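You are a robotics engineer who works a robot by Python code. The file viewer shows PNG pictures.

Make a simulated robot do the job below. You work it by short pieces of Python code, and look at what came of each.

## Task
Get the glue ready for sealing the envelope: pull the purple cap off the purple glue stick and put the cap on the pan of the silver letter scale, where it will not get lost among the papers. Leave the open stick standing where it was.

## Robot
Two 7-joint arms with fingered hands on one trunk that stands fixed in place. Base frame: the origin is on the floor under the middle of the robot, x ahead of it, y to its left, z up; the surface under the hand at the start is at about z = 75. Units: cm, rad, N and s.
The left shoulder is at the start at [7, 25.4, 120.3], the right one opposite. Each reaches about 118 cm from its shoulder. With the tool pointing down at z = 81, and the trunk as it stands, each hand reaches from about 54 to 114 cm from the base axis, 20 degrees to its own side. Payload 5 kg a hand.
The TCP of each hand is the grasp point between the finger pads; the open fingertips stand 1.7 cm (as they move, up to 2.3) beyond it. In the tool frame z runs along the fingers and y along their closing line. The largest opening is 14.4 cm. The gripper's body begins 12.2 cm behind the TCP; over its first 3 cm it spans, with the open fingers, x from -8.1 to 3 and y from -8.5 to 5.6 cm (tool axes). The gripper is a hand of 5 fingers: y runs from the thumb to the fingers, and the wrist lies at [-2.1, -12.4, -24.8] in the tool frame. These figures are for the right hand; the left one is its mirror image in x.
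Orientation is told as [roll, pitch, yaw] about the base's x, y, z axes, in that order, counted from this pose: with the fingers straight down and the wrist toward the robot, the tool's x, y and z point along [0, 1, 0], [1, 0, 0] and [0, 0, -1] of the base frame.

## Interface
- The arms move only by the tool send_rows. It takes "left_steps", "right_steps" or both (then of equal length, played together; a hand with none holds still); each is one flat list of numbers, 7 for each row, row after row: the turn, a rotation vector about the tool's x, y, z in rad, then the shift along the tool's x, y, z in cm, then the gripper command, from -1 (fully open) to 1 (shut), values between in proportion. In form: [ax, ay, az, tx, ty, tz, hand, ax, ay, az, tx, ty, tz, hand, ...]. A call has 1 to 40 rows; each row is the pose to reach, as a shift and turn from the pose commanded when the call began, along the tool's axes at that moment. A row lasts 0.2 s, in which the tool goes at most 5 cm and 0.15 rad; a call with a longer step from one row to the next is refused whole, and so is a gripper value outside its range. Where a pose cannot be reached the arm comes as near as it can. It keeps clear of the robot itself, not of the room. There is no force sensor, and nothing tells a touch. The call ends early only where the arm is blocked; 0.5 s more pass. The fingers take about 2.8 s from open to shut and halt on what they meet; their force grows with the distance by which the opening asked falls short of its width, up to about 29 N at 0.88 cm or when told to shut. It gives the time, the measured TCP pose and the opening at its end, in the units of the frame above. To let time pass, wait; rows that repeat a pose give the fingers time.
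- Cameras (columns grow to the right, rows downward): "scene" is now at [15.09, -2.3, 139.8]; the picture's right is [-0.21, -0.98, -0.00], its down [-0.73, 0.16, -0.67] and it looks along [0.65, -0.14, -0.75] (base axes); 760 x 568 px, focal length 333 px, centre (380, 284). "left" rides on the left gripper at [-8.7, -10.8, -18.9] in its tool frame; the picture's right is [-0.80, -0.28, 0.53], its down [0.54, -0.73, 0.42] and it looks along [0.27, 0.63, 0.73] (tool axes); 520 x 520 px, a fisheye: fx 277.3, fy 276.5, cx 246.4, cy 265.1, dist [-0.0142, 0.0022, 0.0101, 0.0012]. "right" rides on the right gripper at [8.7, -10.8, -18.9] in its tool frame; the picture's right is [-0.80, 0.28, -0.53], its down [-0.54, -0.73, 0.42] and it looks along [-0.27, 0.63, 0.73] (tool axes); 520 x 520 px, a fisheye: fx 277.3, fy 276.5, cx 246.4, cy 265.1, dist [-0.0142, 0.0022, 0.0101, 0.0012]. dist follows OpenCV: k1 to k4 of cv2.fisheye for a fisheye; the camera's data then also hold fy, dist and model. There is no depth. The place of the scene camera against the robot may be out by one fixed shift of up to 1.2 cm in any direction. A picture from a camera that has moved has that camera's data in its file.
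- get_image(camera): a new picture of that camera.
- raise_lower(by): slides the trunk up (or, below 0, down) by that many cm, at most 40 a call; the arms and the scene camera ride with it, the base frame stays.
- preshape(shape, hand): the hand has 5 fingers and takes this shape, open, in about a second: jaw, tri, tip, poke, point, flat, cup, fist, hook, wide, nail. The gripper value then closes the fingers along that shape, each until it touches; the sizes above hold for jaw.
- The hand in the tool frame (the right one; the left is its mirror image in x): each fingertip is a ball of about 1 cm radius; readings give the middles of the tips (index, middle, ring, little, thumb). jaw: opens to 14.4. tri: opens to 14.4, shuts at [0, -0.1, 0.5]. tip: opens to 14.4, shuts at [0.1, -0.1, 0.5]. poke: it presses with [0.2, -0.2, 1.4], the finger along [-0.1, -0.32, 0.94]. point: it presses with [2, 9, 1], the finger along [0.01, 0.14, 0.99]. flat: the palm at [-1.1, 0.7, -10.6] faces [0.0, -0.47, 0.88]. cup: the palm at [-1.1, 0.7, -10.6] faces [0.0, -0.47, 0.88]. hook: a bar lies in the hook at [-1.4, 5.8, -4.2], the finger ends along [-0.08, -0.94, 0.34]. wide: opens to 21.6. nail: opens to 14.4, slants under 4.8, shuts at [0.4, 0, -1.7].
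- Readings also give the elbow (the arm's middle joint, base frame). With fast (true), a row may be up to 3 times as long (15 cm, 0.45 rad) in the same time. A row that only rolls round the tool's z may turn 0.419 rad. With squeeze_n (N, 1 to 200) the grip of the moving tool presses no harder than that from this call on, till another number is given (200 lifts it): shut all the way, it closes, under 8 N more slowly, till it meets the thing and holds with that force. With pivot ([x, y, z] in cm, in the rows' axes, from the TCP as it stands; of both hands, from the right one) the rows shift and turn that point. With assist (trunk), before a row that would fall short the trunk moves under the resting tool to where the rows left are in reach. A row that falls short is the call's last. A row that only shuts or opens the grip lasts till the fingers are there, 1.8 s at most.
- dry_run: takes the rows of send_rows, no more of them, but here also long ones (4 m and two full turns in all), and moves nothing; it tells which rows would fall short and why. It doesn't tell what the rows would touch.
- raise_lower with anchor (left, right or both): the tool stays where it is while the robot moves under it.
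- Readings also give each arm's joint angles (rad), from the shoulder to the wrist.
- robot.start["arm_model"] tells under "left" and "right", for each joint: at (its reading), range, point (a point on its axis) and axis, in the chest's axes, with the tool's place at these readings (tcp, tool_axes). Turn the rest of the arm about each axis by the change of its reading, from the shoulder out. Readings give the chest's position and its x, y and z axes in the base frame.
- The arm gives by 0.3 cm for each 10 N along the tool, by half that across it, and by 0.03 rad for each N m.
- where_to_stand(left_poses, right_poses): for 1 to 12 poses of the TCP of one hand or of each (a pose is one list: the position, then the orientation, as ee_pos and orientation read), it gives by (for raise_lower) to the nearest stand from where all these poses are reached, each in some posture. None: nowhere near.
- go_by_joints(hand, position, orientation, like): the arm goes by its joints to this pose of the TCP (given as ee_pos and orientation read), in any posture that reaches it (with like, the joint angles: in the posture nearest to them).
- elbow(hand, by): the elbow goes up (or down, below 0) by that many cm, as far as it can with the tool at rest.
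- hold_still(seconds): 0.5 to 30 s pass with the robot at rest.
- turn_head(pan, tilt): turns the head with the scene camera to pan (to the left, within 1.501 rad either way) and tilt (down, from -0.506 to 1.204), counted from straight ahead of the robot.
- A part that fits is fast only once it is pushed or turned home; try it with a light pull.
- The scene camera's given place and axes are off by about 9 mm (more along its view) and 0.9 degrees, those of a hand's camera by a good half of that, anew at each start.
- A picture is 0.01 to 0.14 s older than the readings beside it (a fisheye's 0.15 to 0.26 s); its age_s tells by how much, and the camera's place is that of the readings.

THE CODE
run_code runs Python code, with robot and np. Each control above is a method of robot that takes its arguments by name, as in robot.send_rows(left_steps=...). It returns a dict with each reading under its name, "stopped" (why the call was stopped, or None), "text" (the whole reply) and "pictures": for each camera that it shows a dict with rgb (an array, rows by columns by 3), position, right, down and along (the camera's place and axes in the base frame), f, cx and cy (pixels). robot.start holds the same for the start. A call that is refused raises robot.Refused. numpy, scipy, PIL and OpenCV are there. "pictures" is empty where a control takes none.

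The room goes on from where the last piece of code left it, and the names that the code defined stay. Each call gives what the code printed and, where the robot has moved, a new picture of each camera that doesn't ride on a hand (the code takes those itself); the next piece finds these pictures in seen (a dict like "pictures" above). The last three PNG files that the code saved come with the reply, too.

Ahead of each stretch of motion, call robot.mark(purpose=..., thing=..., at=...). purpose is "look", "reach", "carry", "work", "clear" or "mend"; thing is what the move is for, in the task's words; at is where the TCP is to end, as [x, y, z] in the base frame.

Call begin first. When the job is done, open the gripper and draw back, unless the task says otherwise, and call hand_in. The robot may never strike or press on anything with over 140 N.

Request:
begin()

```text
The code runs in /workdir/runs/start0.
time_s: 0.0
left_ee_pos: [80.18, 16.16, 103.06]
left_orientation: [0.002, 0.002, 0.0]
left_finger_gap: 14.35
left_shape: jaw
left_fingertips: [[-0.92, 8.06, 0.5], [1.67, 8.17, 0.59], [3.95, 8.29, -0.01], [6.08, 8.02, -2.63], [0.01, -8.28, 0.26]]
left_joint angles: [0.887, 0.171, -0.302, 1.817, 0.251, -1.984, 0.365]
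left_elbow: [44.99, 32.5, 93.46]
right_ee_pos: [69.17, -46.49, 100.35]
right_orientation: [0.0, 0.002, 0.001]
right_finger_gap: 14.33
right_shape: jaw
right_fingertips: [[0.88, 8.07, 0.47], [-1.61, 8.26, 0.65], [-3.91, 8.31, -0.04], [-6.04, 7.98, -2.61], [-0.03, -8.32, 0.31]]
right_joint angles: [0.906, 1.288, -0.672, 2.004, -2.0, 1.337, -2.529]
right_elbow: [20.91, -69.82, 113.16]
trunk travel left (down, up): [-30.0, 64.0]
chest position: [0.68, -0.23, 120.15]
chest axes: [[1.0, 0.0, -0.0055], [0.0, 1.0, 0.0019], [0.0055, -0.0019, 1.0]]
head pan, tilt: [-0.215, 0.838]
at 0 s; pictures: scene
```

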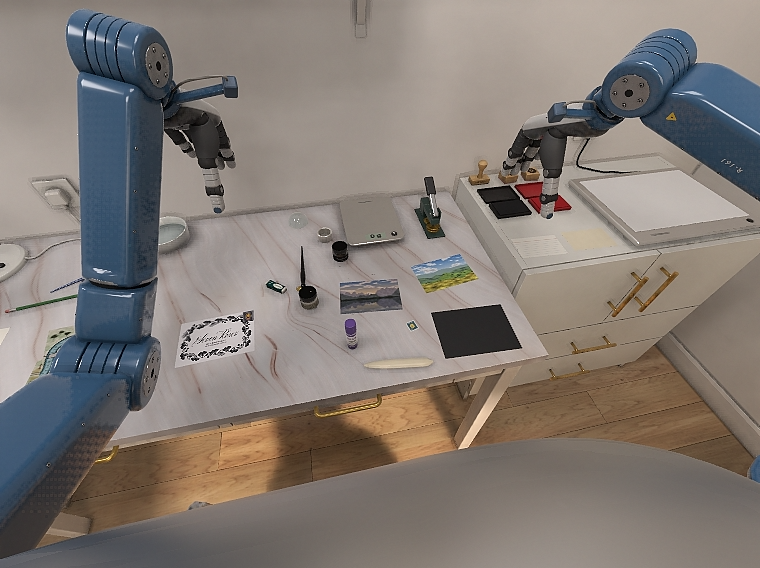

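```python
from PIL import Image
import cv2, json
print(robot.start.keys())
print({k:v for k,v in robot.start.items() if k not in('pictures','text')})
P0=robot.start['pictures']['scene']
print({k:v for k,v in P0.items() if k!='rgb'})
def crop(p,x0,y0,x1,y1,s,name):
    im=Image.fromarray(p['rgb'][y0:y1,x0:x1]).resize(((x1-x0)*s,(y1-y0)*s),Image.BICUBIC); im.save(name)
crop(P0,250,160,490,400,4,'a.png')
L0=robot.get_image(camera='left'); R0=robot.get_image(camera='right')
print(L0.keys())
l=L0['pictures']['left']; r=R0['pictures']['right']
print({k:v for k,v in l.items() if k!='rgb'})
Image.fromarray(l['rgb']).resize((1040,1040),Image.BICUBIC).save('l.png')
Image.fromarray(r['rgb']).resize((1040,1040),Image.BICUBIC).save('r.png')
```

```text
dict_keys(['stopped', 'text', 'time_s', 'left_ee_pos', 'left_orientation', 'left_finger_gap', 'left_shape', 'left_fingertips', 'left_joint angles', 'left_elbow', 'right_ee_pos', 'right_orientation', 'right_finger_gap', 'right_shape', 'right_fingertips', 'right_joint angles', 'right_elbow', 'trunk travel left (down, up)', 'chest position', 'chest axes', 'head pan, tilt', 'pictures', 'arm_model'])
{'stopped': None, 'time_s': 0.0, 'left_ee_pos': [80.18, 16.16, 103.06], 'left_orientation': [0.002, 0.002, 0.0], 'left_finger_gap': 14.35, 'left_shape': 'jaw', 'left_fingertips': [[-0.92, 8.06, 0.5], [1.67, 8.17, 0.59], [3.95, 8.29, -0.01], [6.08, 8.02, -2.63], [0.01, -8.28, 0.26]], 'left_joint angles': [0.887, 0.171, -0.302, 1.817, 0.251, -1.984, 0.365], 'left_elbow': [44.99, 32.5, 93.46], 'right_ee_pos': [69.17, -46.49, 100.35], 'right_orientation': [0.0, 0.002, 0.001], 'right_finger_gap': 14.33, 'right_shape': 'jaw', 'right_fingertips': [[0.88, 8.07, 0.47], [-1.61, 8.26, 0.65], [-3.91, 8.31, -0.04], [-6.04, 7.98, -2.61], [-0.03, -8.32, 0.31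]], 'right_joint angles': [0.906, 1.288, -0.672, 2.004, -2.0, 1.337, -2.529], 'right_elbow': [20.91, -69.82, 113.16], 'trunk travel left (down, up)': [-30.0, 64.0], 'chest position': [0.68, -0.23, 120.15], 'chest axes': [[1.0, 0.0, -0.0055], [0.0, 1.0, 0.0019], [0.0055, -0.0019, 1.0]], 'head pan, tilt': [-0.215, 0.838], 'arm_model': {'left': {'at': [0.88593, 0.17034, -0.30212, 1.81724, 0.25098, -1.98479, 0.36442], 'range': [[-1.15192, 2.96706], [-0.40143, 2.56563], [-2.56563, 2.56563], [0.03491, 2.51327], [-2.86234, 2.86234], [-2.00713, 2.00713], [-3.00197, 3.00197]], 'point': [[6.34, 17.39, 0.05], [6.34, 25.6, 0.03], [17.11, 27.96, -8.67], [44.47, 32.45, -26.46], [53.62, 28.29, -16.33], [66.33, 18.77, 8.38], [69.68, 18.76, 4.02]], 'axis': [[0.0, -1.0, 0.0019], [0.6283, 0.0014, 0.778], [-0.7667, -0.1684, 0.6195], [-0.061, -0.9415, -0.3314], [-0.4328, 0.3241, -0.8412], [-0.2824, -0.9349, -0.2149], [-0.6096, 0.0019, 0.7927]], 'slides': [False, False, False, False, False, False, False], 'tcp': [79.0, 16.58, -16.31], 'tool_axes': [[-0.0002, 1.0, -0.0026], [1.0, 0.0002, 0.0098], [0.0098, -0.0026, -0.9999]]}, 'right': {'at': [0.9053, 1.28875, -0.6716, 2.00311, -1.99945, 1.3364, -2.52968], 'range': [[-1.15192, 2.96706], [-0.40143, 2.56563], [-2.56563, 2.56563], [0.03491, 2.51327], [-2.86234, 2.86234], [-2.00713, 2.00713], [-3.00197, 3.00197]], 'point': [[6.34, -16.94, 0.11], [6.34, -25.15, 0.13], [9.43, -38.64, -2.24], [19.98, -69.5, -6.89], [32.76, -64.57, -2.92], [55.45, -48.11, 5.87], [58.8, -48.12, 1.51]], 'axis': [[0.0, -1.0, 0.0019], [-0.6131, -0.0015, -0.79], [0.2199, -0.9608, -0.1689], [-0.2126, -0.2161, 0.9529], [0.7723, 0.5603, 0.2993], [-0.4561, 0.8171, -0.3525], [0.6094, -0.0019, -0.7929]], 'slides': [False, False, False, False, False, False, False], 'tcp': [68.11,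 -46.04, -18.84], 'tool_axes': [[-0.0008, 1.0, -0.003], [1.0, 0.0008, 0.0095], [0.0095, -0.003, -1.0]]}}}
{'position': array([ 15.09,  -2.3 , 139.8 ]), 'right': array([-2.137e-01, -9.769e-01, -7.000e-04]), 'down': array([-0.7291,  0.1599, -0.6654]), 'along': array([ 0.6502, -0.1417, -0.7465]), 'f': 333.2, 'cx': 380.0, 'cy': 284.0, 'age_s': 0.05}
dict_keys(['stopped', 'text', 'taken', 'pictures'])
{'position': array([ 69.38,   7.44, 121.84]), 'right': array([-0.2849, -0.7956, -0.5345]), 'down': array([-0.7268,  0.5429, -0.4207]), 'along': array([ 0.625 ,  0.2686, -0.7329]), 'f': 277.3, 'cx': 246.4, 'cy': 265.1, 'fy': 276.5, 'dist': array([-0.0142,  0.0022,  0.0101,  0.0012]), 'model': 'fisheye', 'age_s': 0.229}
at 0 s; pictures: a.png, l.png, r.png
```

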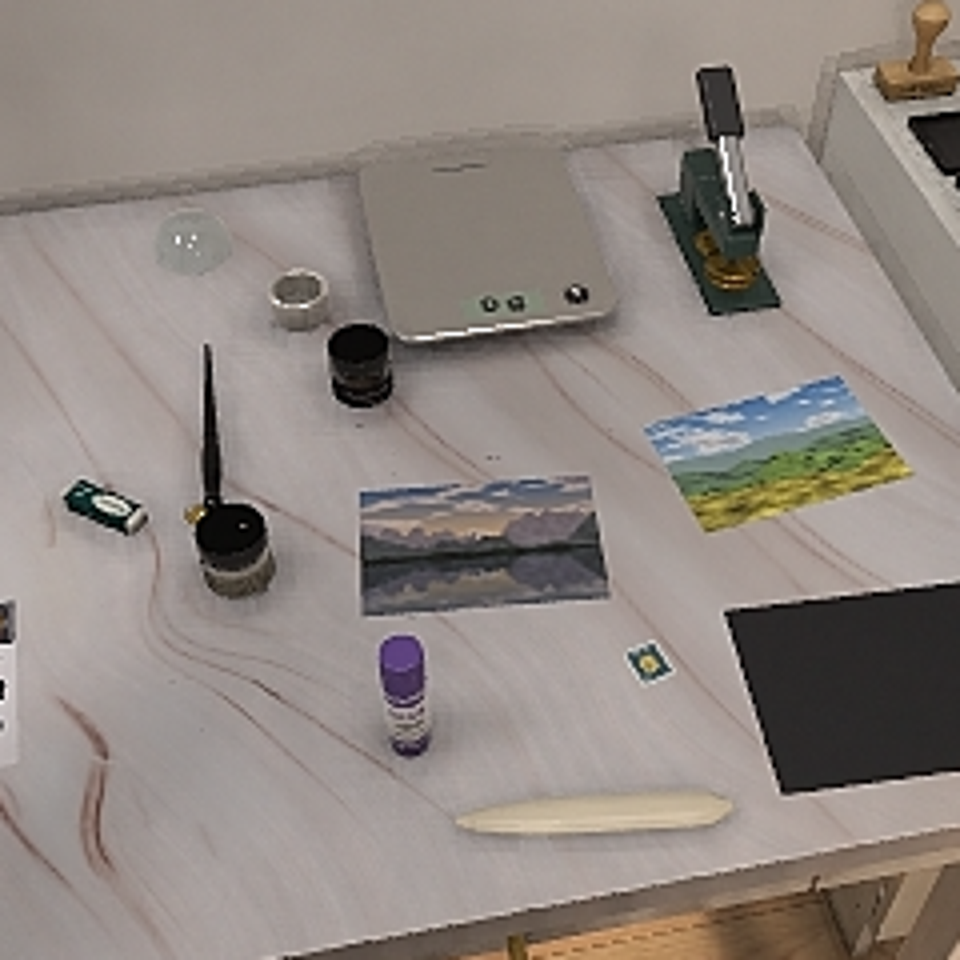

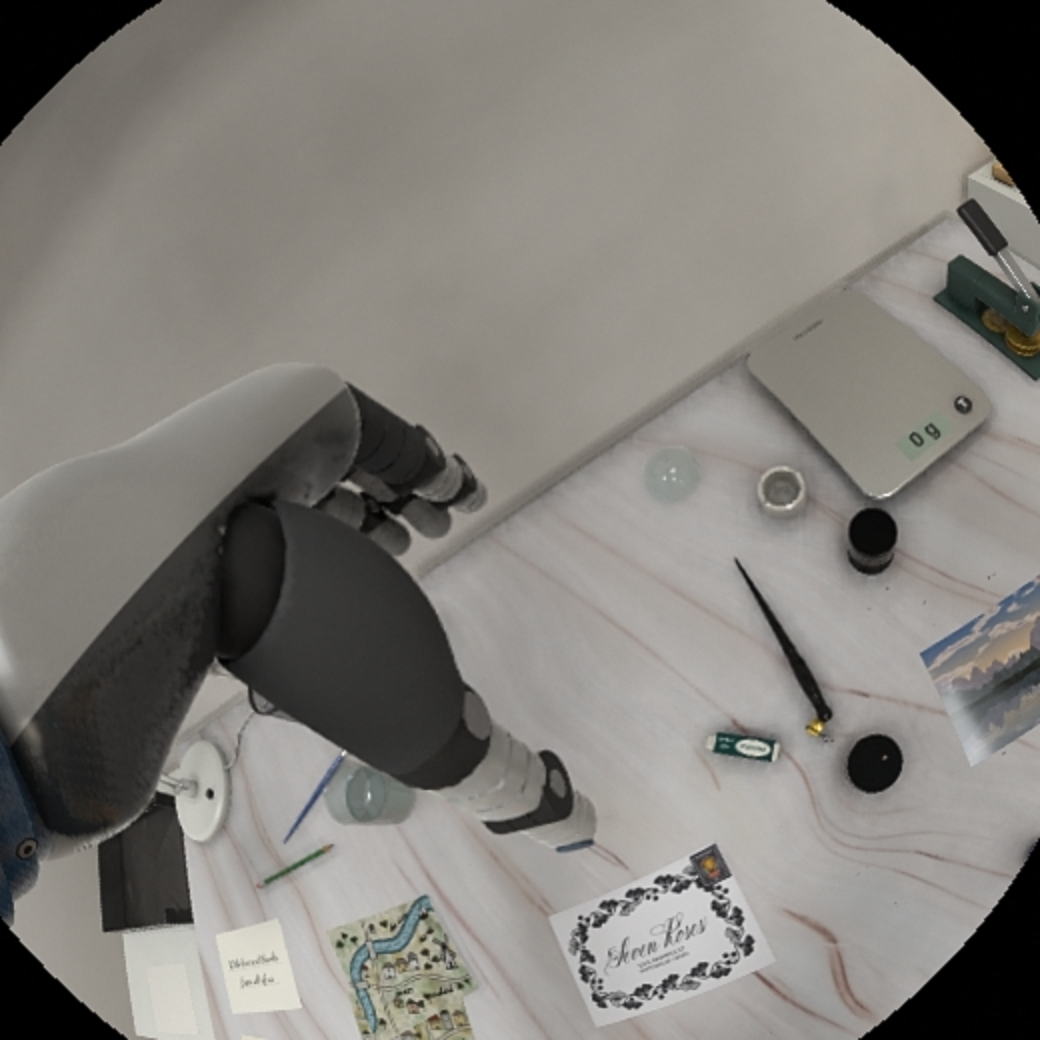

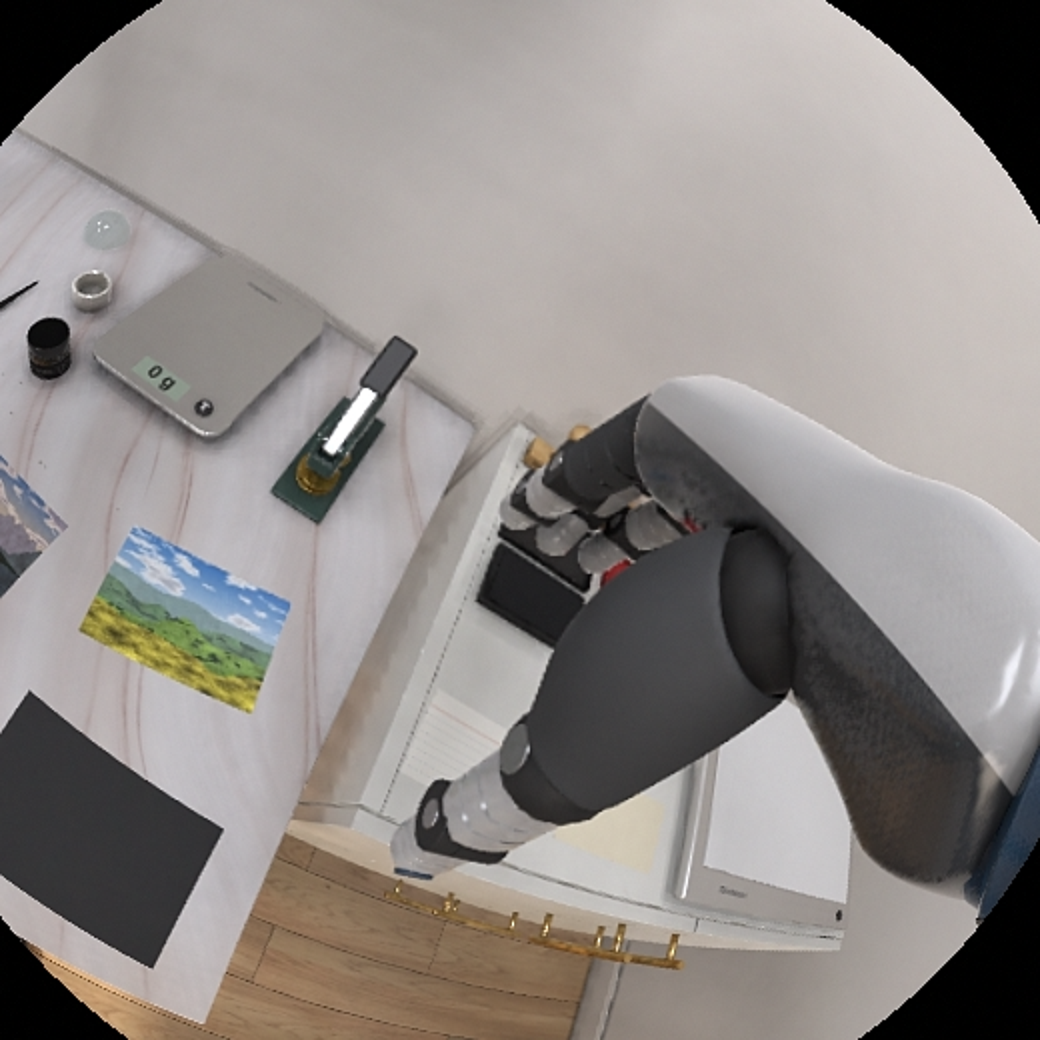

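```python
def ray(p,u,v):
    if p.get('model')=='fisheye':
        K=np.array([[p['f'],0,p['cx']],[0,p['fy'],p['cy']],[0,0,1.]])
        x=(u-p['cx'])/p['f']; y=(v-p['cy'])/p['fy']
        td=np.hypot(x,y); k=p['dist']; t=td
        for _ in range(20):
            t=td/(1+k[0]*t**2+k[1]*t**4+k[2]*t**6+k[3]*t**8)
        s=np.sin(t)/max(td,1e-9)
        d=np.array([x*s,y*s,np.cos(t)])
    else:
        d=np.array([(u-p['cx'])/p['f'],(v-p['cy'])/p['f'],1.])
    w=d[0]*np.array(p['right'])+d[1]*np.array(p['down'])+d[2]*np.array(p['along'])
    return np.array(p['position'],float),w/np.linalg.norm(w)
def proj(p,X):
    d=np.asarray(X,float)-p['position']
    c=np.array([d@p['right'],d@p['down'],d@p['along']])
    if p.get('model')=='fisheye':
        r=np.hypot(c[0],c[1]); t=np.arctan2(r,c[2]); k=p['dist']
        td=t*(1+k[0]*t**2+k[1]*t**4+k[2]*t**6+k[3]*t**8)
        return np.array([p['cx']+p['f']*td*c[0]/r,p['cy']+p['fy']*td*c[1]/r])
    return np.array([p['cx']+p['f']*c[0]/c[2],p['cy']+p['f']*c[1]/c[2]])
def onz(p,u,v,z):
    o,d=ray(p,u,v); return o+d*(z-o[2])/d[2]
def tri(obs):
    A=np.zeros((3,3));b=np.zeros(3);rs=[]
    for p,u,v in obs:
        o,d=ray(p,u,v);M=np.eye(3)-np.outer(d,d);A+=M;b+=M@o;rs.append((o,M))
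    X=np.linalg.solve(A,b)
    return X.round(2),[round(float(np.linalg.norm(M@(X-o))),2) for o,M in rs]
np.set_printoptions(precision=2,suppress=True)
S=lambda u,v:(P0,250+(u+.5)/4-.5,160+(v+.5)/4-.5)
Lc=lambda u,v:(l,(u+.5)/2-.5,(v+.5)/2-.5)
Rc=lambda u,v:(r,(u+.5)/2-.5,(v+.5)/2-.5)
print('T btn',tri([S(577,293),Lc(963,404),Rc(204,408)]),tri([Lc(963,404),Rc(204,408)]))
print('logo',tri([S(458,167),Lc(807,330),Rc(264,291)]))
print('display',tri([S(503,303),Lc(925,434),Rc(162,378)]))
print('inkcap top',tri([S(359,344),Lc(873,530),Rc(48,333)]))
print('card TR',tri([S(592,476),Rc(68,528)]))
print('card TL',tri([S(360,491),Lc(920,654)]))
print('card BL',tri([S(363,615),Lc(973,766)]))
print('card2',tri([S(643,424),Rc(134,526)]),tri([S(841,376),Rc(291,602)]),tri([S(913,474),Rc(253,714)]),tri([S(706,532),Rc(79,630)]))
print('black',tri([S(724,610),Rc(30,690)]))
for z in (75,):
    print('base',onz(*S(410,742),z))
    for h in (8,9,10,11): print(h,onz(*S(402,652),z+h))
crop(P0,330,305,375,360,18,'a.png')
```

```text
T btn (array([ 87.82, -22.5 ,  77.39]), [0.24, 0.48, 0.6]) (array([ 87.79, -22.63,  77.28]), [0.52, 0.52])
logo (array([105.48, -16.9 ,  77.22]), [0.13, 0.41, 0.47])
display (array([ 87.9 , -17.08,  77.34]), [0.28, 0.48, 0.61])
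inkcap top (array([82.93, -6.16, 79.82]), [0.25, 0.52, 0.63])
card TR (array([ 71.33, -19.59,  75.68]), [0.44, 0.44])
card TL (array([73.61, -4.56, 75.93]), [0.21, 0.21])
card BL (array([63.65, -3.52, 76.02]), [0.33, 0.33])
card2 (array([ 75.  , -24.13,  75.82]), [0.52, 0.52]) (array([ 77.2 , -39.02,  75.53]), [0.25, 0.25]) (array([ 67.38, -40.48,  75.37]), [0.48, 0.48]) (array([ 65.23, -25.49,  75.64]), [0.46, 0.46])
black (array([ 59.13, -24.73,  75.64]), [0.5, 0.5])
base [54.96 -4.59 75.  ]
8 [55.43 -4.75 83.  ]
9 [54.72 -4.71 84.  ]
10 [54.01 -4.67 85.  ]
11 [53.29 -4.62 86.  ]
at 0 s; pictures: a.png
```

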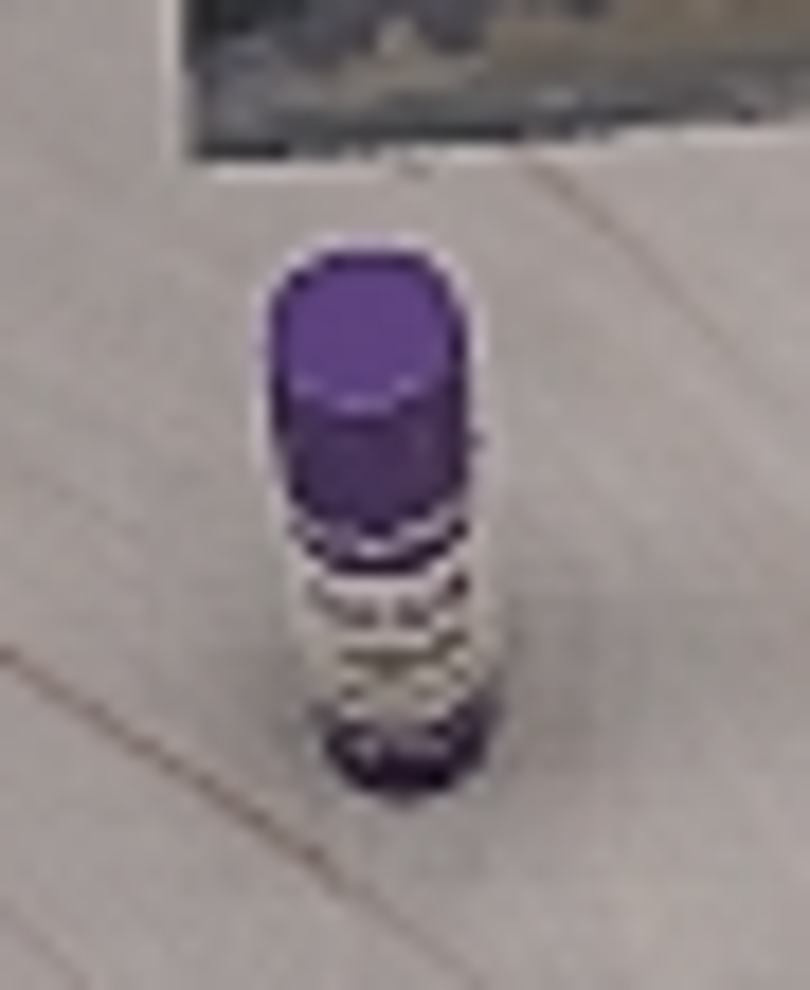

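```python
robot.mark(purpose="reach",thing="purple glue stick",at=[54.7,-4.6,78.5])
o=robot.preshape(shape='tip',hand='left')
print(o['text'])
l1=robot.get_image(camera='left')['pictures']['left']
Image.fromarray(l1['rgb']).resize((1040,1040),Image.BICUBIC).save('l.png')
```

```text
time_s: 0.9
left_ee_pos: [80.2, 16.16, 103.08]
left_orientation: [0.003, 0.002, 0.002]
left_finger_gap: 13.98
left_shape: tip
left_fingertips: [[-0.13, 7.63, 0.62], [1.33, -0.54, -6.09], [3.55, -0.96, -7.54], [5.21, -1.33, -7.84], [0.01, -8.28, 0.26]]
left_joint angles: [0.887, 0.171, -0.304, 1.815, 0.25, -1.986, 0.365]
left_elbow: [44.99, 32.5, 93.46]
right_ee_pos: [69.41, -46.4, 100.43]
right_orientation: [0.002, 0.002, 0.002]
right_finger_gap: 14.33
right_shape: jaw
right_fingertips: [[0.88, 8.07, 0.47], [-1.61, 8.26, 0.65], [-3.91, 8.31, -0.04], [-6.04, 7.98, -2.61], [-0.03, -8.32, 0.31]]
right_joint angles: [0.908, 1.286, -0.672, 2.002, -1.998, 1.339, -2.531]
right_elbow: [20.78, -69.58, 113.09]
trunk travel left (down, up): [-30.0, 64.0]
chest position: [0.67, -0.24, 120.15]
chest axes: [[1.0, 0.0, -0.0054], [0.0, 1.0, 0.0019], [0.0054, -0.0019, 1.0]]
head pan, tilt: [-0.215, 0.838]
at 1 s; pictures: scene, l.png
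```

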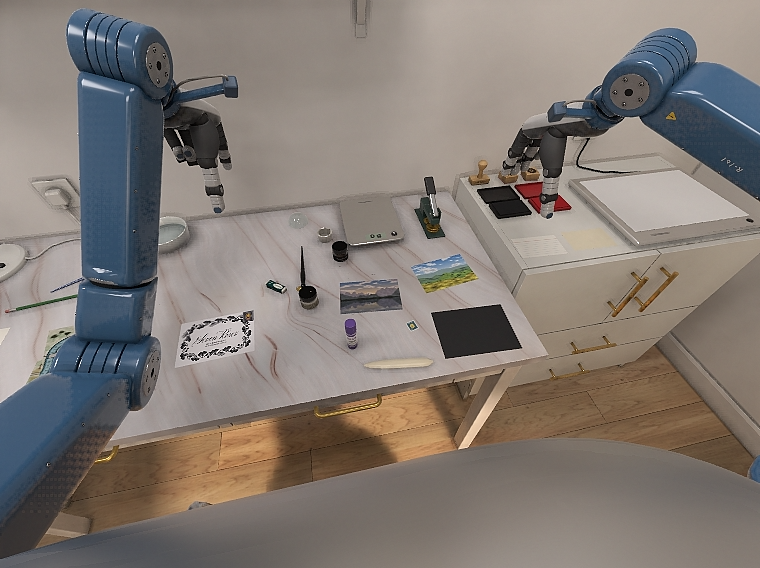

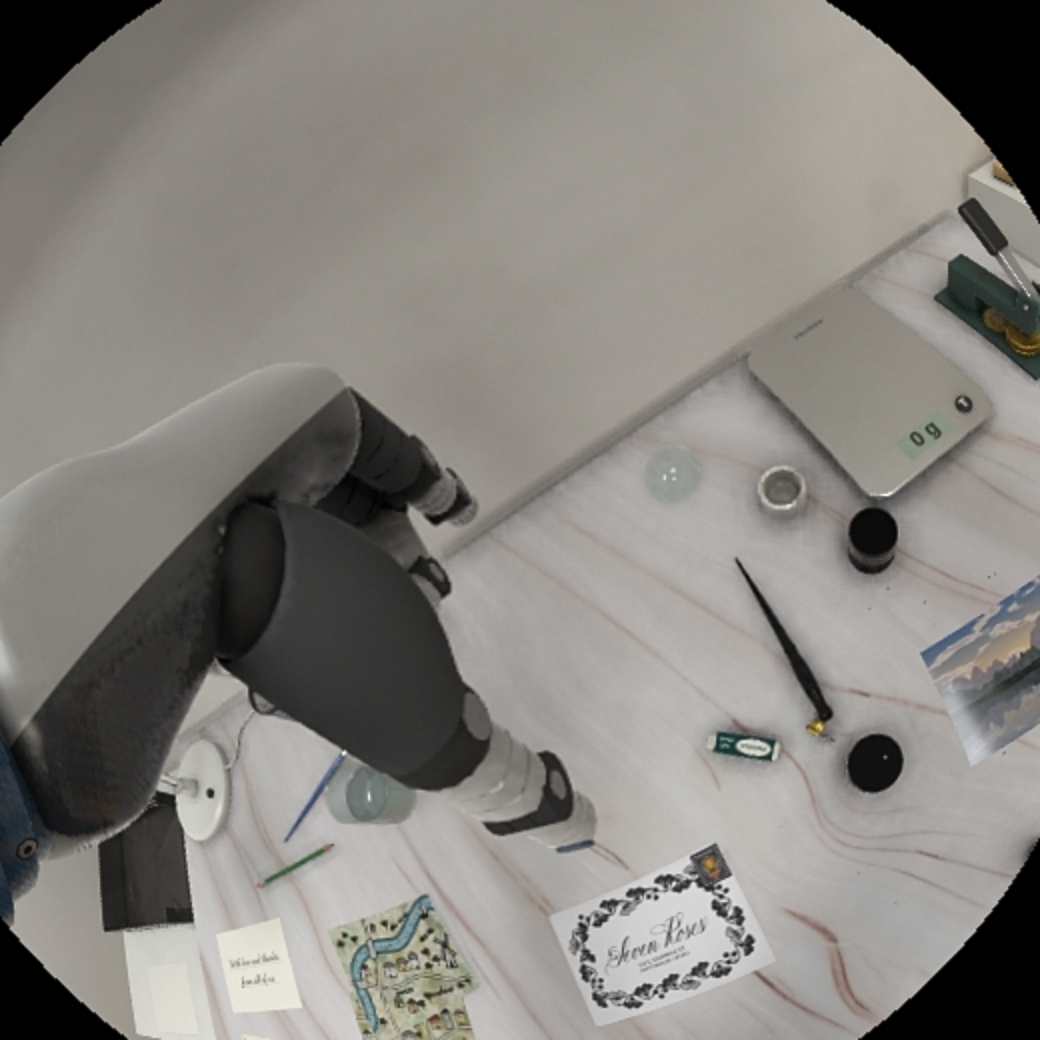

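```python
from scipy.spatial.transform import Rotation as Rot
from scipy.optimize import least_squares
R0m=np.array([[0,1,0],[1,0,0],[0,0,-1.]]).T
def Rof(rpy): return Rot.from_euler('xyz',rpy).as_matrix()@R0m
def rpyof(R): return Rot.from_matrix(R@R0m.T).as_euler('xyz')
def Rh(hand,tilt,yaw):
    # tilt from vertical, hand leaning to its own side
    s=-1 if hand=='left' else 1
    return Rof([s*np.radians(tilt),0,np.radians(yaw)])
print(Rh('left',50,15).T, Rh('right',20,50).T)
for n,(u,v,z) in dict(ink=(232,527,79.5),inkb=(238,570,75.6),edge1=(280,958,75.6),edge2=(955,832,75.6),bone1=(457,822,76),bone2=(733,805,76),
    sc1=(360,168,77.3),sc2=(565,148,77.3),sc3=(618,312,77.3),sc4=(397,342,77.3),pr1=(712,313,75.8),pr2=(780,305,75.8),pr3=(657,197,75.8),wall=(200,195,75.6)).items():
    print(n,onz(*S(u,v),z))
print('handle',tri([S(714,70),Lc(968,204),Rc(405,342)]))
print('ink',tri([S(232,527),Lc(874,763)]))
print('edge left',onz(P0,110,442,75.6))
AM=robot.start['arm_model']
def fk(hand,q,chest):
    m=AM[hand]; R=np.eye(3); t=np.zeros(3); pts=[]
    for i in range(7):
        a=np.array(m['axis'][i]); p=np.array(m['point'][i]); pts.append(R@p+t)
        Ri=Rot.from_rotvec(a/np.linalg.norm(a)*(q[i]-m['at'][i])).as_matrix()
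        t=R@(p-Ri@p)+t; R=R@Ri
    C=np.array(chest[1]).T; c=np.array(chest[0])
    return C@(R@np.array(m['tcp'])+t)+c, C@R@np.array(m['tool_axes']).T, [C@p+c for p in pts]
chest=(o['chest position'],o['chest axes'])
def ik(hand,q0,p,R,chest):
    rg=np.array(AM[hand]['range'])
    def f(q):
        pp,RR,_=fk(hand,q,chest)
        return np.r_[pp-p,30*Rot.from_matrix(RR@R.T).as_rotvec(),0.3*(q-q0)]
    s=least_squares(f,np.clip(q0,rg[:,0]+1e-3,rg[:,1]-1e-3),bounds=(rg[:,0],rg[:,1]))
    return s.x,np.linalg.norm(s.fun[:6])
def interp(p0,Ra,p1,Rb,s):
    return p0+(p1-p0)*s, Rot.from_rotvec(Rot.from_matrix(Rb@Ra.T).as_rotvec()*s).as_matrix()@Ra
def sim(hand,st,way):
    q=np.array(st[hand+'_joint angles']); p=np.array(st[hand+'_ee_pos']); R=Rof(st[hand+'_orientation'])
    for (p1,R1) in way:
        for s in np.linspace(0,1,13)[1:]:
            q,e=ik(hand,q,*interp(p,R,np.array(p1),R1,s),chest)
            if abs(s*3-round(s*3))<1e-6:
                pts=fk(hand,q,chest)[2]; print(hand,q,'e%.2f'%e,'elb',pts[3],'wr',pts[5])
        p,R=np.array(p1),R1
G=np.array([54.6,-4.6,75.5])
RL=Rh('left',50,15); RR=Rh('right',20,50)
sim('left',o,[(G+[0,0,3.3]-9*RL[:,2],RL),(G+[0,0,3.3],RL)])
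sim('right',o,[(G+[0,0,16],RR),(G+[0,0,8],RR),([96,-17,80],Rh('right',20,0))])
```

```text
[[-0.17  0.62 -0.77]
 [ 0.97  0.26  0.  ]
 [ 0.2  -0.74 -0.64]] [[-0.72  0.6   0.34]
 [ 0.64  0.77  0.  ]
 [-0.26  0.22 -0.94]]
ink [69.    3.57 79.5 ]
inkb [68.91  3.84 75.6 ]
edge1 [43.83  3.66 75.6 ]
edge2 [ 43.03 -31.76  75.6 ]
bone1 [49.01 -6.2  76.  ]
bone2 [ 46.85 -20.72  76.  ]
sc1 [107.07  -9.05  77.3 ]
sc2 [106.26 -25.85  77.3 ]
sc3 [ 85.45 -24.73  77.3 ]
sc4 [85.67 -8.76 77.3 ]
pr1 [ 85.55 -31.97  75.8 ]
pr2 [ 85.34 -37.15  75.8 ]
pr3 [100.15 -32.03  75.8 ]
wall [108.61   3.92  75.6 ]
handle (array([ 97.93, -34.81,  88.19]), [0.17, 0.43, 0.28])
ink (array([68.55,  3.36, 80.06]), [0.15, 0.15])
edge left [43.98 41.59 75.6 ]
left [ 0.59  0.09 -0.2   2.11  0.25 -1.93  0.55] e0.00 elb [35.87 28.89 83.36] wr [ 57.34  19.39 119.79]
left [ 0.23 -0.01 -0.15  2.35  0.24 -1.73  0.68] e0.00 elb [20.93 24.59 75.38] wr [ 46.53  19.66 110.01]
left [-0.22 -0.09 -0.17  2.48  0.27 -1.31  0.72] e0.00 elb [ 0.09 20.45 74.04] wr [35.54 18.53 98.91]
left [-0.24 -0.12 -0.21  2.42  0.23 -1.25  0.71] e0.00 elb [-0.7  19.22 74.31] wr [36.13 16.31 96.98]
left [-0.25 -0.14 -0.25  2.37  0.18 -1.19  0.7 ] e0.00 elb [-1.28 18.05 74.58] wr [36.73 14.09 95.05]
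left [-0.26 -0.16 -0.28  2.31  0.15 -1.13  0.69] e0.00 elb [-1.66 16.9  74.85] wr [37.32 11.87 93.12]
right [ 0.87  1.19 -0.7   2.12 -1.88  1.29 -2.59] e0.00 elb [ 23.71 -67.98 109.72] wr [ 54.84 -40.57 122.29]
right [ 0.86  1.02 -0.76  2.19 -1.83  1.27 -2.65] e0.00 elb [ 28.94 -63.88 104.71] wr [ 54.19 -31.48 118.54]
right [ 0.86  0.78 -0.87  2.17 -1.8   1.24 -2.74] e0.00 elb [ 35.05 -56.4   98.88] wr [ 54.65 -20.87 114.1 ]
right [ 0.82  0.78 -0.88  2.16 -1.83  1.21 -2.77] e0.00 elb [ 34.09 -56.52  97.84] wr [ 54.65 -20.87 111.43]
right [ 0.78  0.79 -0.9   2.15 -1.87  1.17 -2.8 ] e0.00 elb [ 33.17 -56.57  96.84] wr [ 54.65 -20.87 108.76]
right [ 0.74  0.79 -0.92  2.13 -1.89  1.14 -2.82] e0.00 elb [ 32.3  -56.57  95.89] wr [ 54.65 -20.87 106.1 ]
right [ 0.79  0.74 -0.88  1.88 -1.98  1.1  -2.74] e0.00 elb [ 34.4  -54.95  96.15] wr [ 63.79 -24.33 104.93]
right [ 0.87  0.64 -0.86  1.58 -2.1   1.06 -2.64] e0.00 elb [ 38.35 -51.07  96.52] wr [ 73.31 -26.49 103.76]
right [ 0.99  0.48 -0.86  1.19 -2.24  0.99 -2.54] e0.00 elb [ 43.94 -44.55  98.49] wr [ 83.57 -27.5  102.6 ]
at 1 s; pictures: none, as the robot has not moved
```

```python
def pose(st,h): return np.array(st[h+'_ee_pos'],float),Rof(st[h+'_orientation'])
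def rows(p0,Ra,seq):
    out=[]
    for p,R,g in seq:
        out+=list(Rot.from_matrix(Ra.T@R).as_rotvec())+list(Ra.T@(np.array(p)-p0))+[float(np.clip(g,-1,1))]
    return [float(x) for x in out]
def ease(n):
    s=np.arange(1,n+1)/n; return 0.5-0.5*np.cos(np.pi*s)
def line(p0,Ra,g0,p1,Rb,g1,n):
    return [(*interp(np.array(p0),Ra,np.array(p1),Rb,s),g0+(g1-g0)*s) for s in ease(n)]
def gcmd(gap): return 1-2*gap/14.2
RL=Rh('left',50,15); RR=Rh('right',28,35)
GL=G+[0,0,3.3]; GR=G+[0,0,7.8]
preL=GL-8*RL[:,2]; preR=GR-8*RR[:,2]
print(preL,preR)
pl,Rl=pose(o,'left'); pr,Rr=pose(o,'right')
sl=line(pl,Rl,-1,preL,RL,gcmd(5.5),17); sr=line(pr,Rr,-1,preR,RR,gcmd(5.5),17)
d=robot.dry_run(left_steps=rows(pl,Rl,sl+[(GL,RL,.2)]*3),right_steps=rows(pr,Rr,sr+[(preR,RR,.2),(GR,RR,.2),(GR+[0,0,6],RR,.2)]))
print(d['text'])
print(robot.where_to_stand(left_poses=[list(GL)+list(rpyof(RL))],right_poses=[list(GR)+list(rpyof(RR)),[96,-16,79]+list(rpyof(Rh('right',28,-15)))])['text'])
```

```text
[53.01  1.32 83.94] [56.75 -7.68 90.36]
every row is in reach
left fingertips at the last pose, as now bent (base frame): [[61.9, -3.0, 78.6], [52.5, 0.7, 81.8], [51.4, 3.1, 80.9], [50.8, 4.3, 79.9], [46.5, -6.8, 78.7]]
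right fingertips at the last pose, as now bent (base frame): [[60.4, 1.0, 89.3], [61.7, -0.8, 88.0], [63.1, -2.6, 87.5], [64.7, -5.4, 88.8], [47.5, -9.2, 89.0]]
by: -10.0
at 1 s; pictures: scene
```

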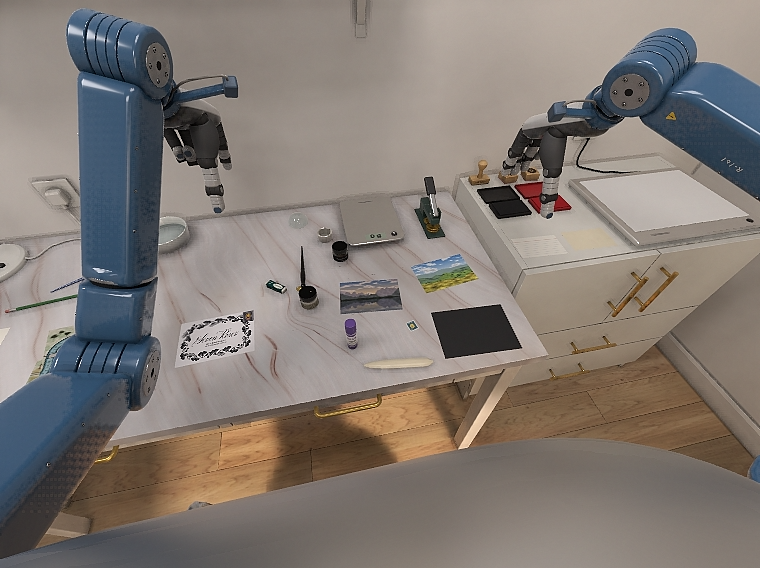

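```python
print('L',robot.where_to_stand(left_poses=[list(GL)+list(rpyof(RL))])['text'])
print('R',robot.where_to_stand(right_poses=[list(GR)+list(rpyof(RR))])['text'])
for yaw in (-15,0,15,35):
  for x in (94,97):
    print(yaw,x,robot.where_to_stand(right_poses=[[x,-16,79]+list(rpyof(Rh('right',28,yaw)))])['text'])
for yaw in (-15,0):
    Rs=Rh('right',28,yaw)
    seq=sr+[(GR,RR,.2),(GR+[0,0,6],RR,.2)]+line(GR+[0,0,6],RR,.2,[96,-16,86],Rs,.2,10)+[([96,-16,78.5],Rs,.2)]
    print(robot.dry_run(right_steps=rows(pr,Rr,seq))['text'])
```

```text
L by: 0.0
R by: 0.0
-15 94 by: -10.0
-15 97 by: -10.0
0 94 by: -10.0
0 97 by: -10.0
15 94 by: -10.0
15 97 by: -10.0
35 94 by: -10.0
35 97 by: None
every row is in reach
right fingertips at the last pose, as now bent (base frame): [[103.8, -17.1, 78.6], [103.4, -19.2, 77.3], [102.9, -21.5, 76.8], [101.8, -24.5, 78.1], [87.8, -13.7, 78.3]]
every row is in reach
right fingertips at the last pose, as now bent (base frame): [[103.9, -15.0, 78.6], [104.0, -17.1, 77.3], [104.1, -19.5, 76.8], [103.7, -22.6, 78.1], [87.5, -15.9, 78.3]]
at 1 s; pictures: scene
```

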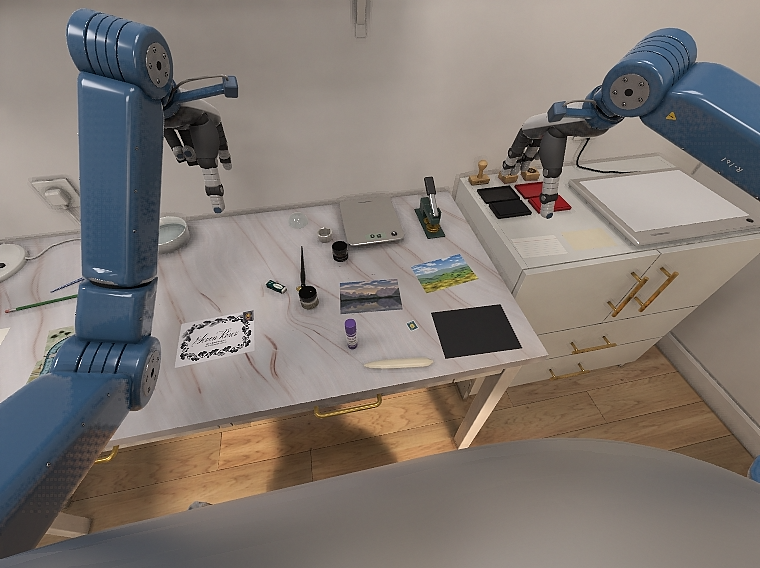

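```python
robot.mark(purpose="reach",thing="purple glue stick and its cap",at=[float(x) for x in preR])
o=robot.preshape(shape='tip',hand='right')
pl,Rl=pose(o,'left'); pr,Rr=pose(o,'right')
sl=line(pl,Rl,-1,preL,RL,gcmd(5.5),17); sr=line(pr,Rr,-1,preR,RR,gcmd(5.5),17)
o=robot.send_rows(left_steps=rows(pl,Rl,sl),right_steps=rows(pr,Rr,sr))
print(o['text']); print(rpyof(RL),rpyof(RR))
def snap(c): return robot.get_image(camera=c)['pictures'][c]
robot.hold_still if False else None
import time; time.sleep(0.4)
l2=snap('left'); r2=snap('right'); s2=snap('scene'); o2=o
Image.fromarray(l2['rgb']).resize((1040,1040),Image.BICUBIC).save('l.png')
Image.fromarray(r2['rgb']).resize((1040,1040),Image.BICUBIC).save('r.png')
```

```text
time_s: 6.4
left_ee_pos: [52.79, 1.47, 84.0]
left_orientation: [-0.869, -0.004, 0.263]
left_finger_gap: 5.52
left_shape: tip
left_fingertips: [[-0.03, 3.64, 0.53], [1.18, -0.51, -6.71], [3.55, -1.05, -7.8], [5.15, -1.25, -8.81], [0.0, -3.92, 0.44]]
left_joint angles: [-0.154, 0.22, -0.34, 2.473, 0.223, -1.208, 1.072]
left_elbow: [3.31, 34.46, 74.42]
right_ee_pos: [56.43, -7.57, 90.45]
right_orientation: [0.484, 0.0, 0.61]
right_finger_gap: 5.5
right_shape: tip
right_fingertips: [[-0.02, 3.76, 0.6], [-1.34, -0.51, -6.66], [-3.48, -1.03, -7.83], [-5.17, -1.19, -8.65], [0.0, -3.83, 0.38]]
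right_joint angles: [0.756, 0.885, -0.81, 2.196, -1.854, 1.117, -2.536]
right_elbow: [30.32, -59.79, 98.76]
left joints allow a turn about the tool's z of: [1.222, -0.698]
right joints allow a turn about the tool's z of: [5.934, -0.175]
trunk travel left (down, up): [-30.0, 64.0]
chest position: [0.44, -0.08, 120.42]
chest axes: [[1.0, 0.0, -0.0035], [0.0, 1.0, 0.0009], [0.0035, -0.0009, 1.0]]
head pan, tilt: [-0.215, 0.838]
[-0.87  0.    0.26] [0.49 0.   0.61]
at 6 s; pictures: scene, l.png, r.png
```

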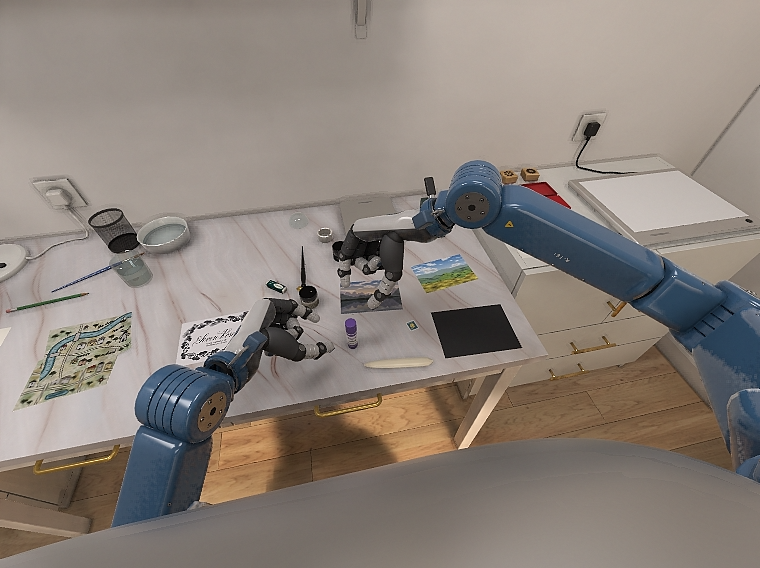

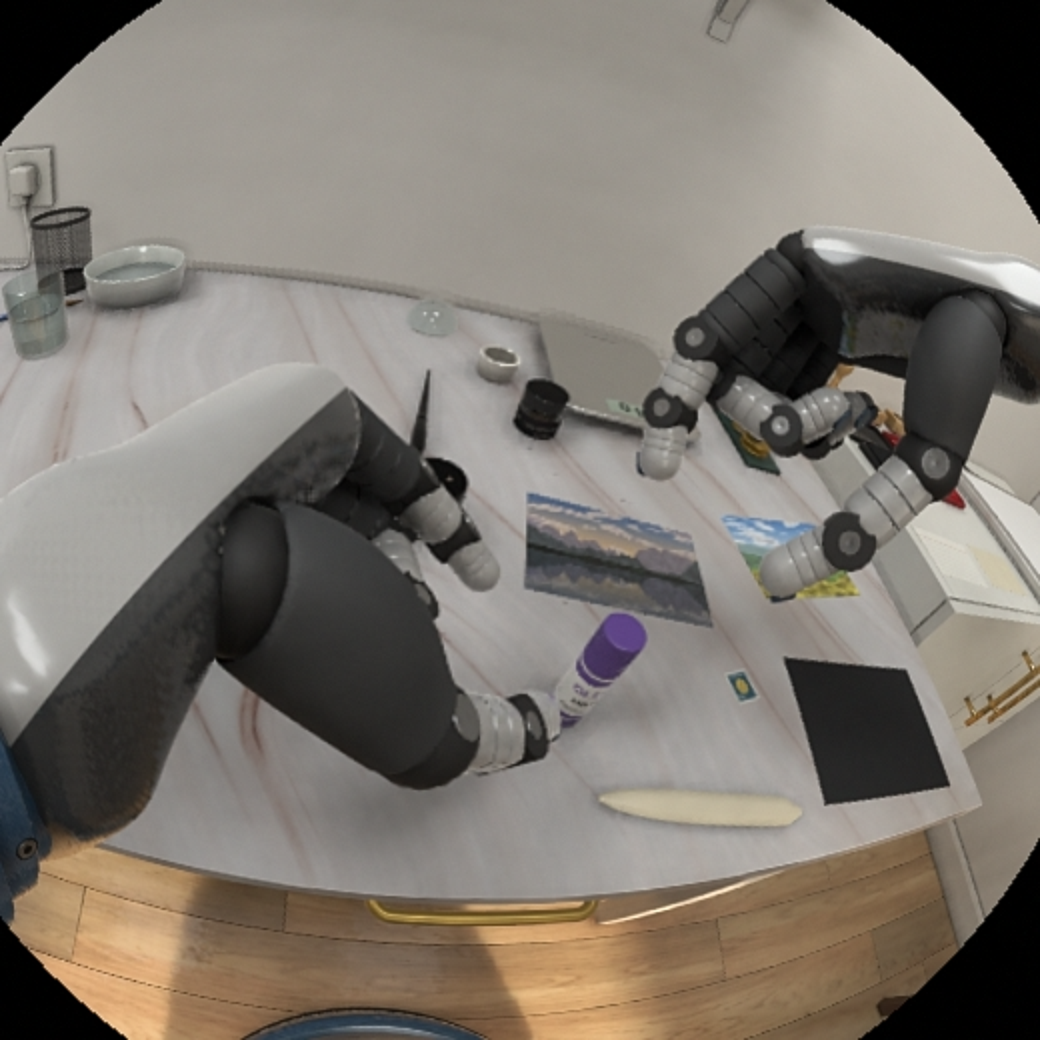

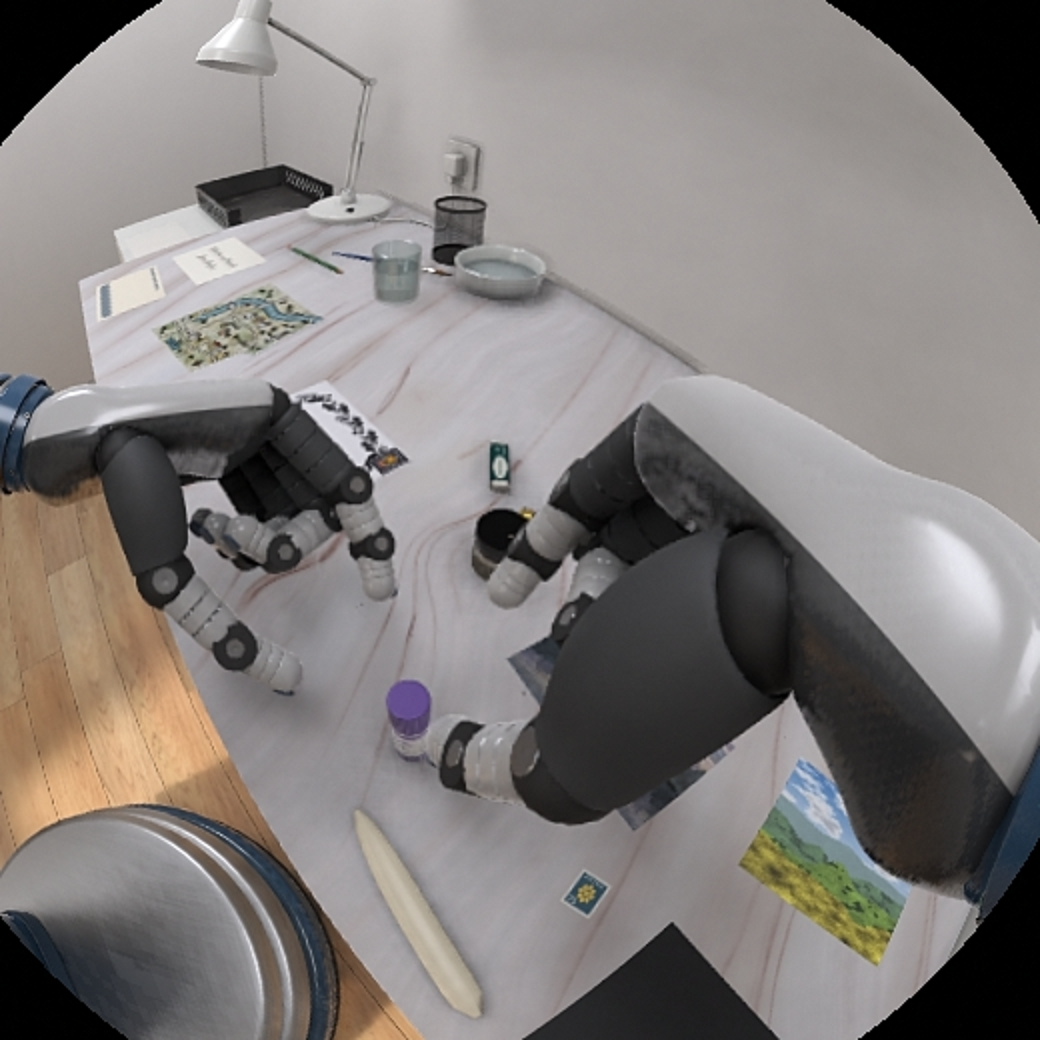

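```python
def projN(p,X):
    d=np.asarray(X,float)-p['position']
    c=np.stack([d@p['right'],d@p['down'],d@p['along']],-1)
    if p.get('model')=='fisheye':
        r_=np.hypot(c[...,0],c[...,1]); t=np.arctan2(r_,c[...,2]); k=p['dist']
        td=t*(1+k[0]*t**2+k[1]*t**4+k[2]*t**6+k[3]*t**8)
        return np.stack([p['cx']+p['f']*td*c[...,0]/r_,p['cy']+p['fy']*td*c[...,1]/r_],-1)
    return np.stack([p['cx']+p['f']*c[...,0]/c[...,2],p['cy']+p['f']*c[...,1]/c[...,2]],-1)
def ortho(p,x0,x1,y0,y1,z,res=0.1):
    xs=np.arange(x1,x0,-res); ys=np.arange(y1,y0,-res)
    X=np.stack(np.broadcast_arrays(xs[:,None],ys[None,:],z),-1)
    uv=projN(p,X).astype(np.float32)
    return cv2.remap(p['rgb'],uv[...,0],uv[...,1],cv2.INTER_CUBIC)
views=dict(P0=P0,l=l,r=r,s2=s2,l2=l2,r2=r2)
ims=[ortho(v,40,112,-48,40,75.5,0.15) for v in views.values()]
Image.fromarray(np.vstack([np.hstack(ims[:3]),np.hstack(ims[3:])])).save('a.png')
def tips(st,h):
    p,R=pose(st,h); return p+np.array(st[h+'_fingertips'])@R.T
def over(p,pts,box,s,name=None):
    x0,y0,x1,y1=box
    im=np.array(Image.fromarray(p['rgb'][y0:y1,x0:x1]).resize(((x1-x0)*s,(y1-y0)*s),Image.BICUBIC))
    for X in pts:
        u=(projN(p,X)-[x0,y0]+.5)*s-.5
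        if np.ndim(u)==1: cv2.circle(im,tuple(int(round(a)) for a in u),3,(255,0,0),-1)
        else: cv2.polylines(im,[np.round(u*8).astype(np.int32)],False,(0,255,0),1,cv2.LINE_AA,3)
    if name: Image.fromarray(im).save(name)
    return im
T=[tips(o2,'left')[0],tips(o2,'left')[4],tips(o2,'right')[0],tips(o2,'right')[4]]
over(l2,T,(210,190,430,410),5,'l.png'); over(r2,T,(100,240,320,460),5,'r.png')
print(T)
```

```text
[array([56.42,  2.01, 83.7 ]), array([49.09,  0.13, 83.7 ]), array([59.36, -5.2 , 89.91]), array([53.19, -9.62, 90.11])]
at 6 s; pictures: a.png, l.png, r.png
```

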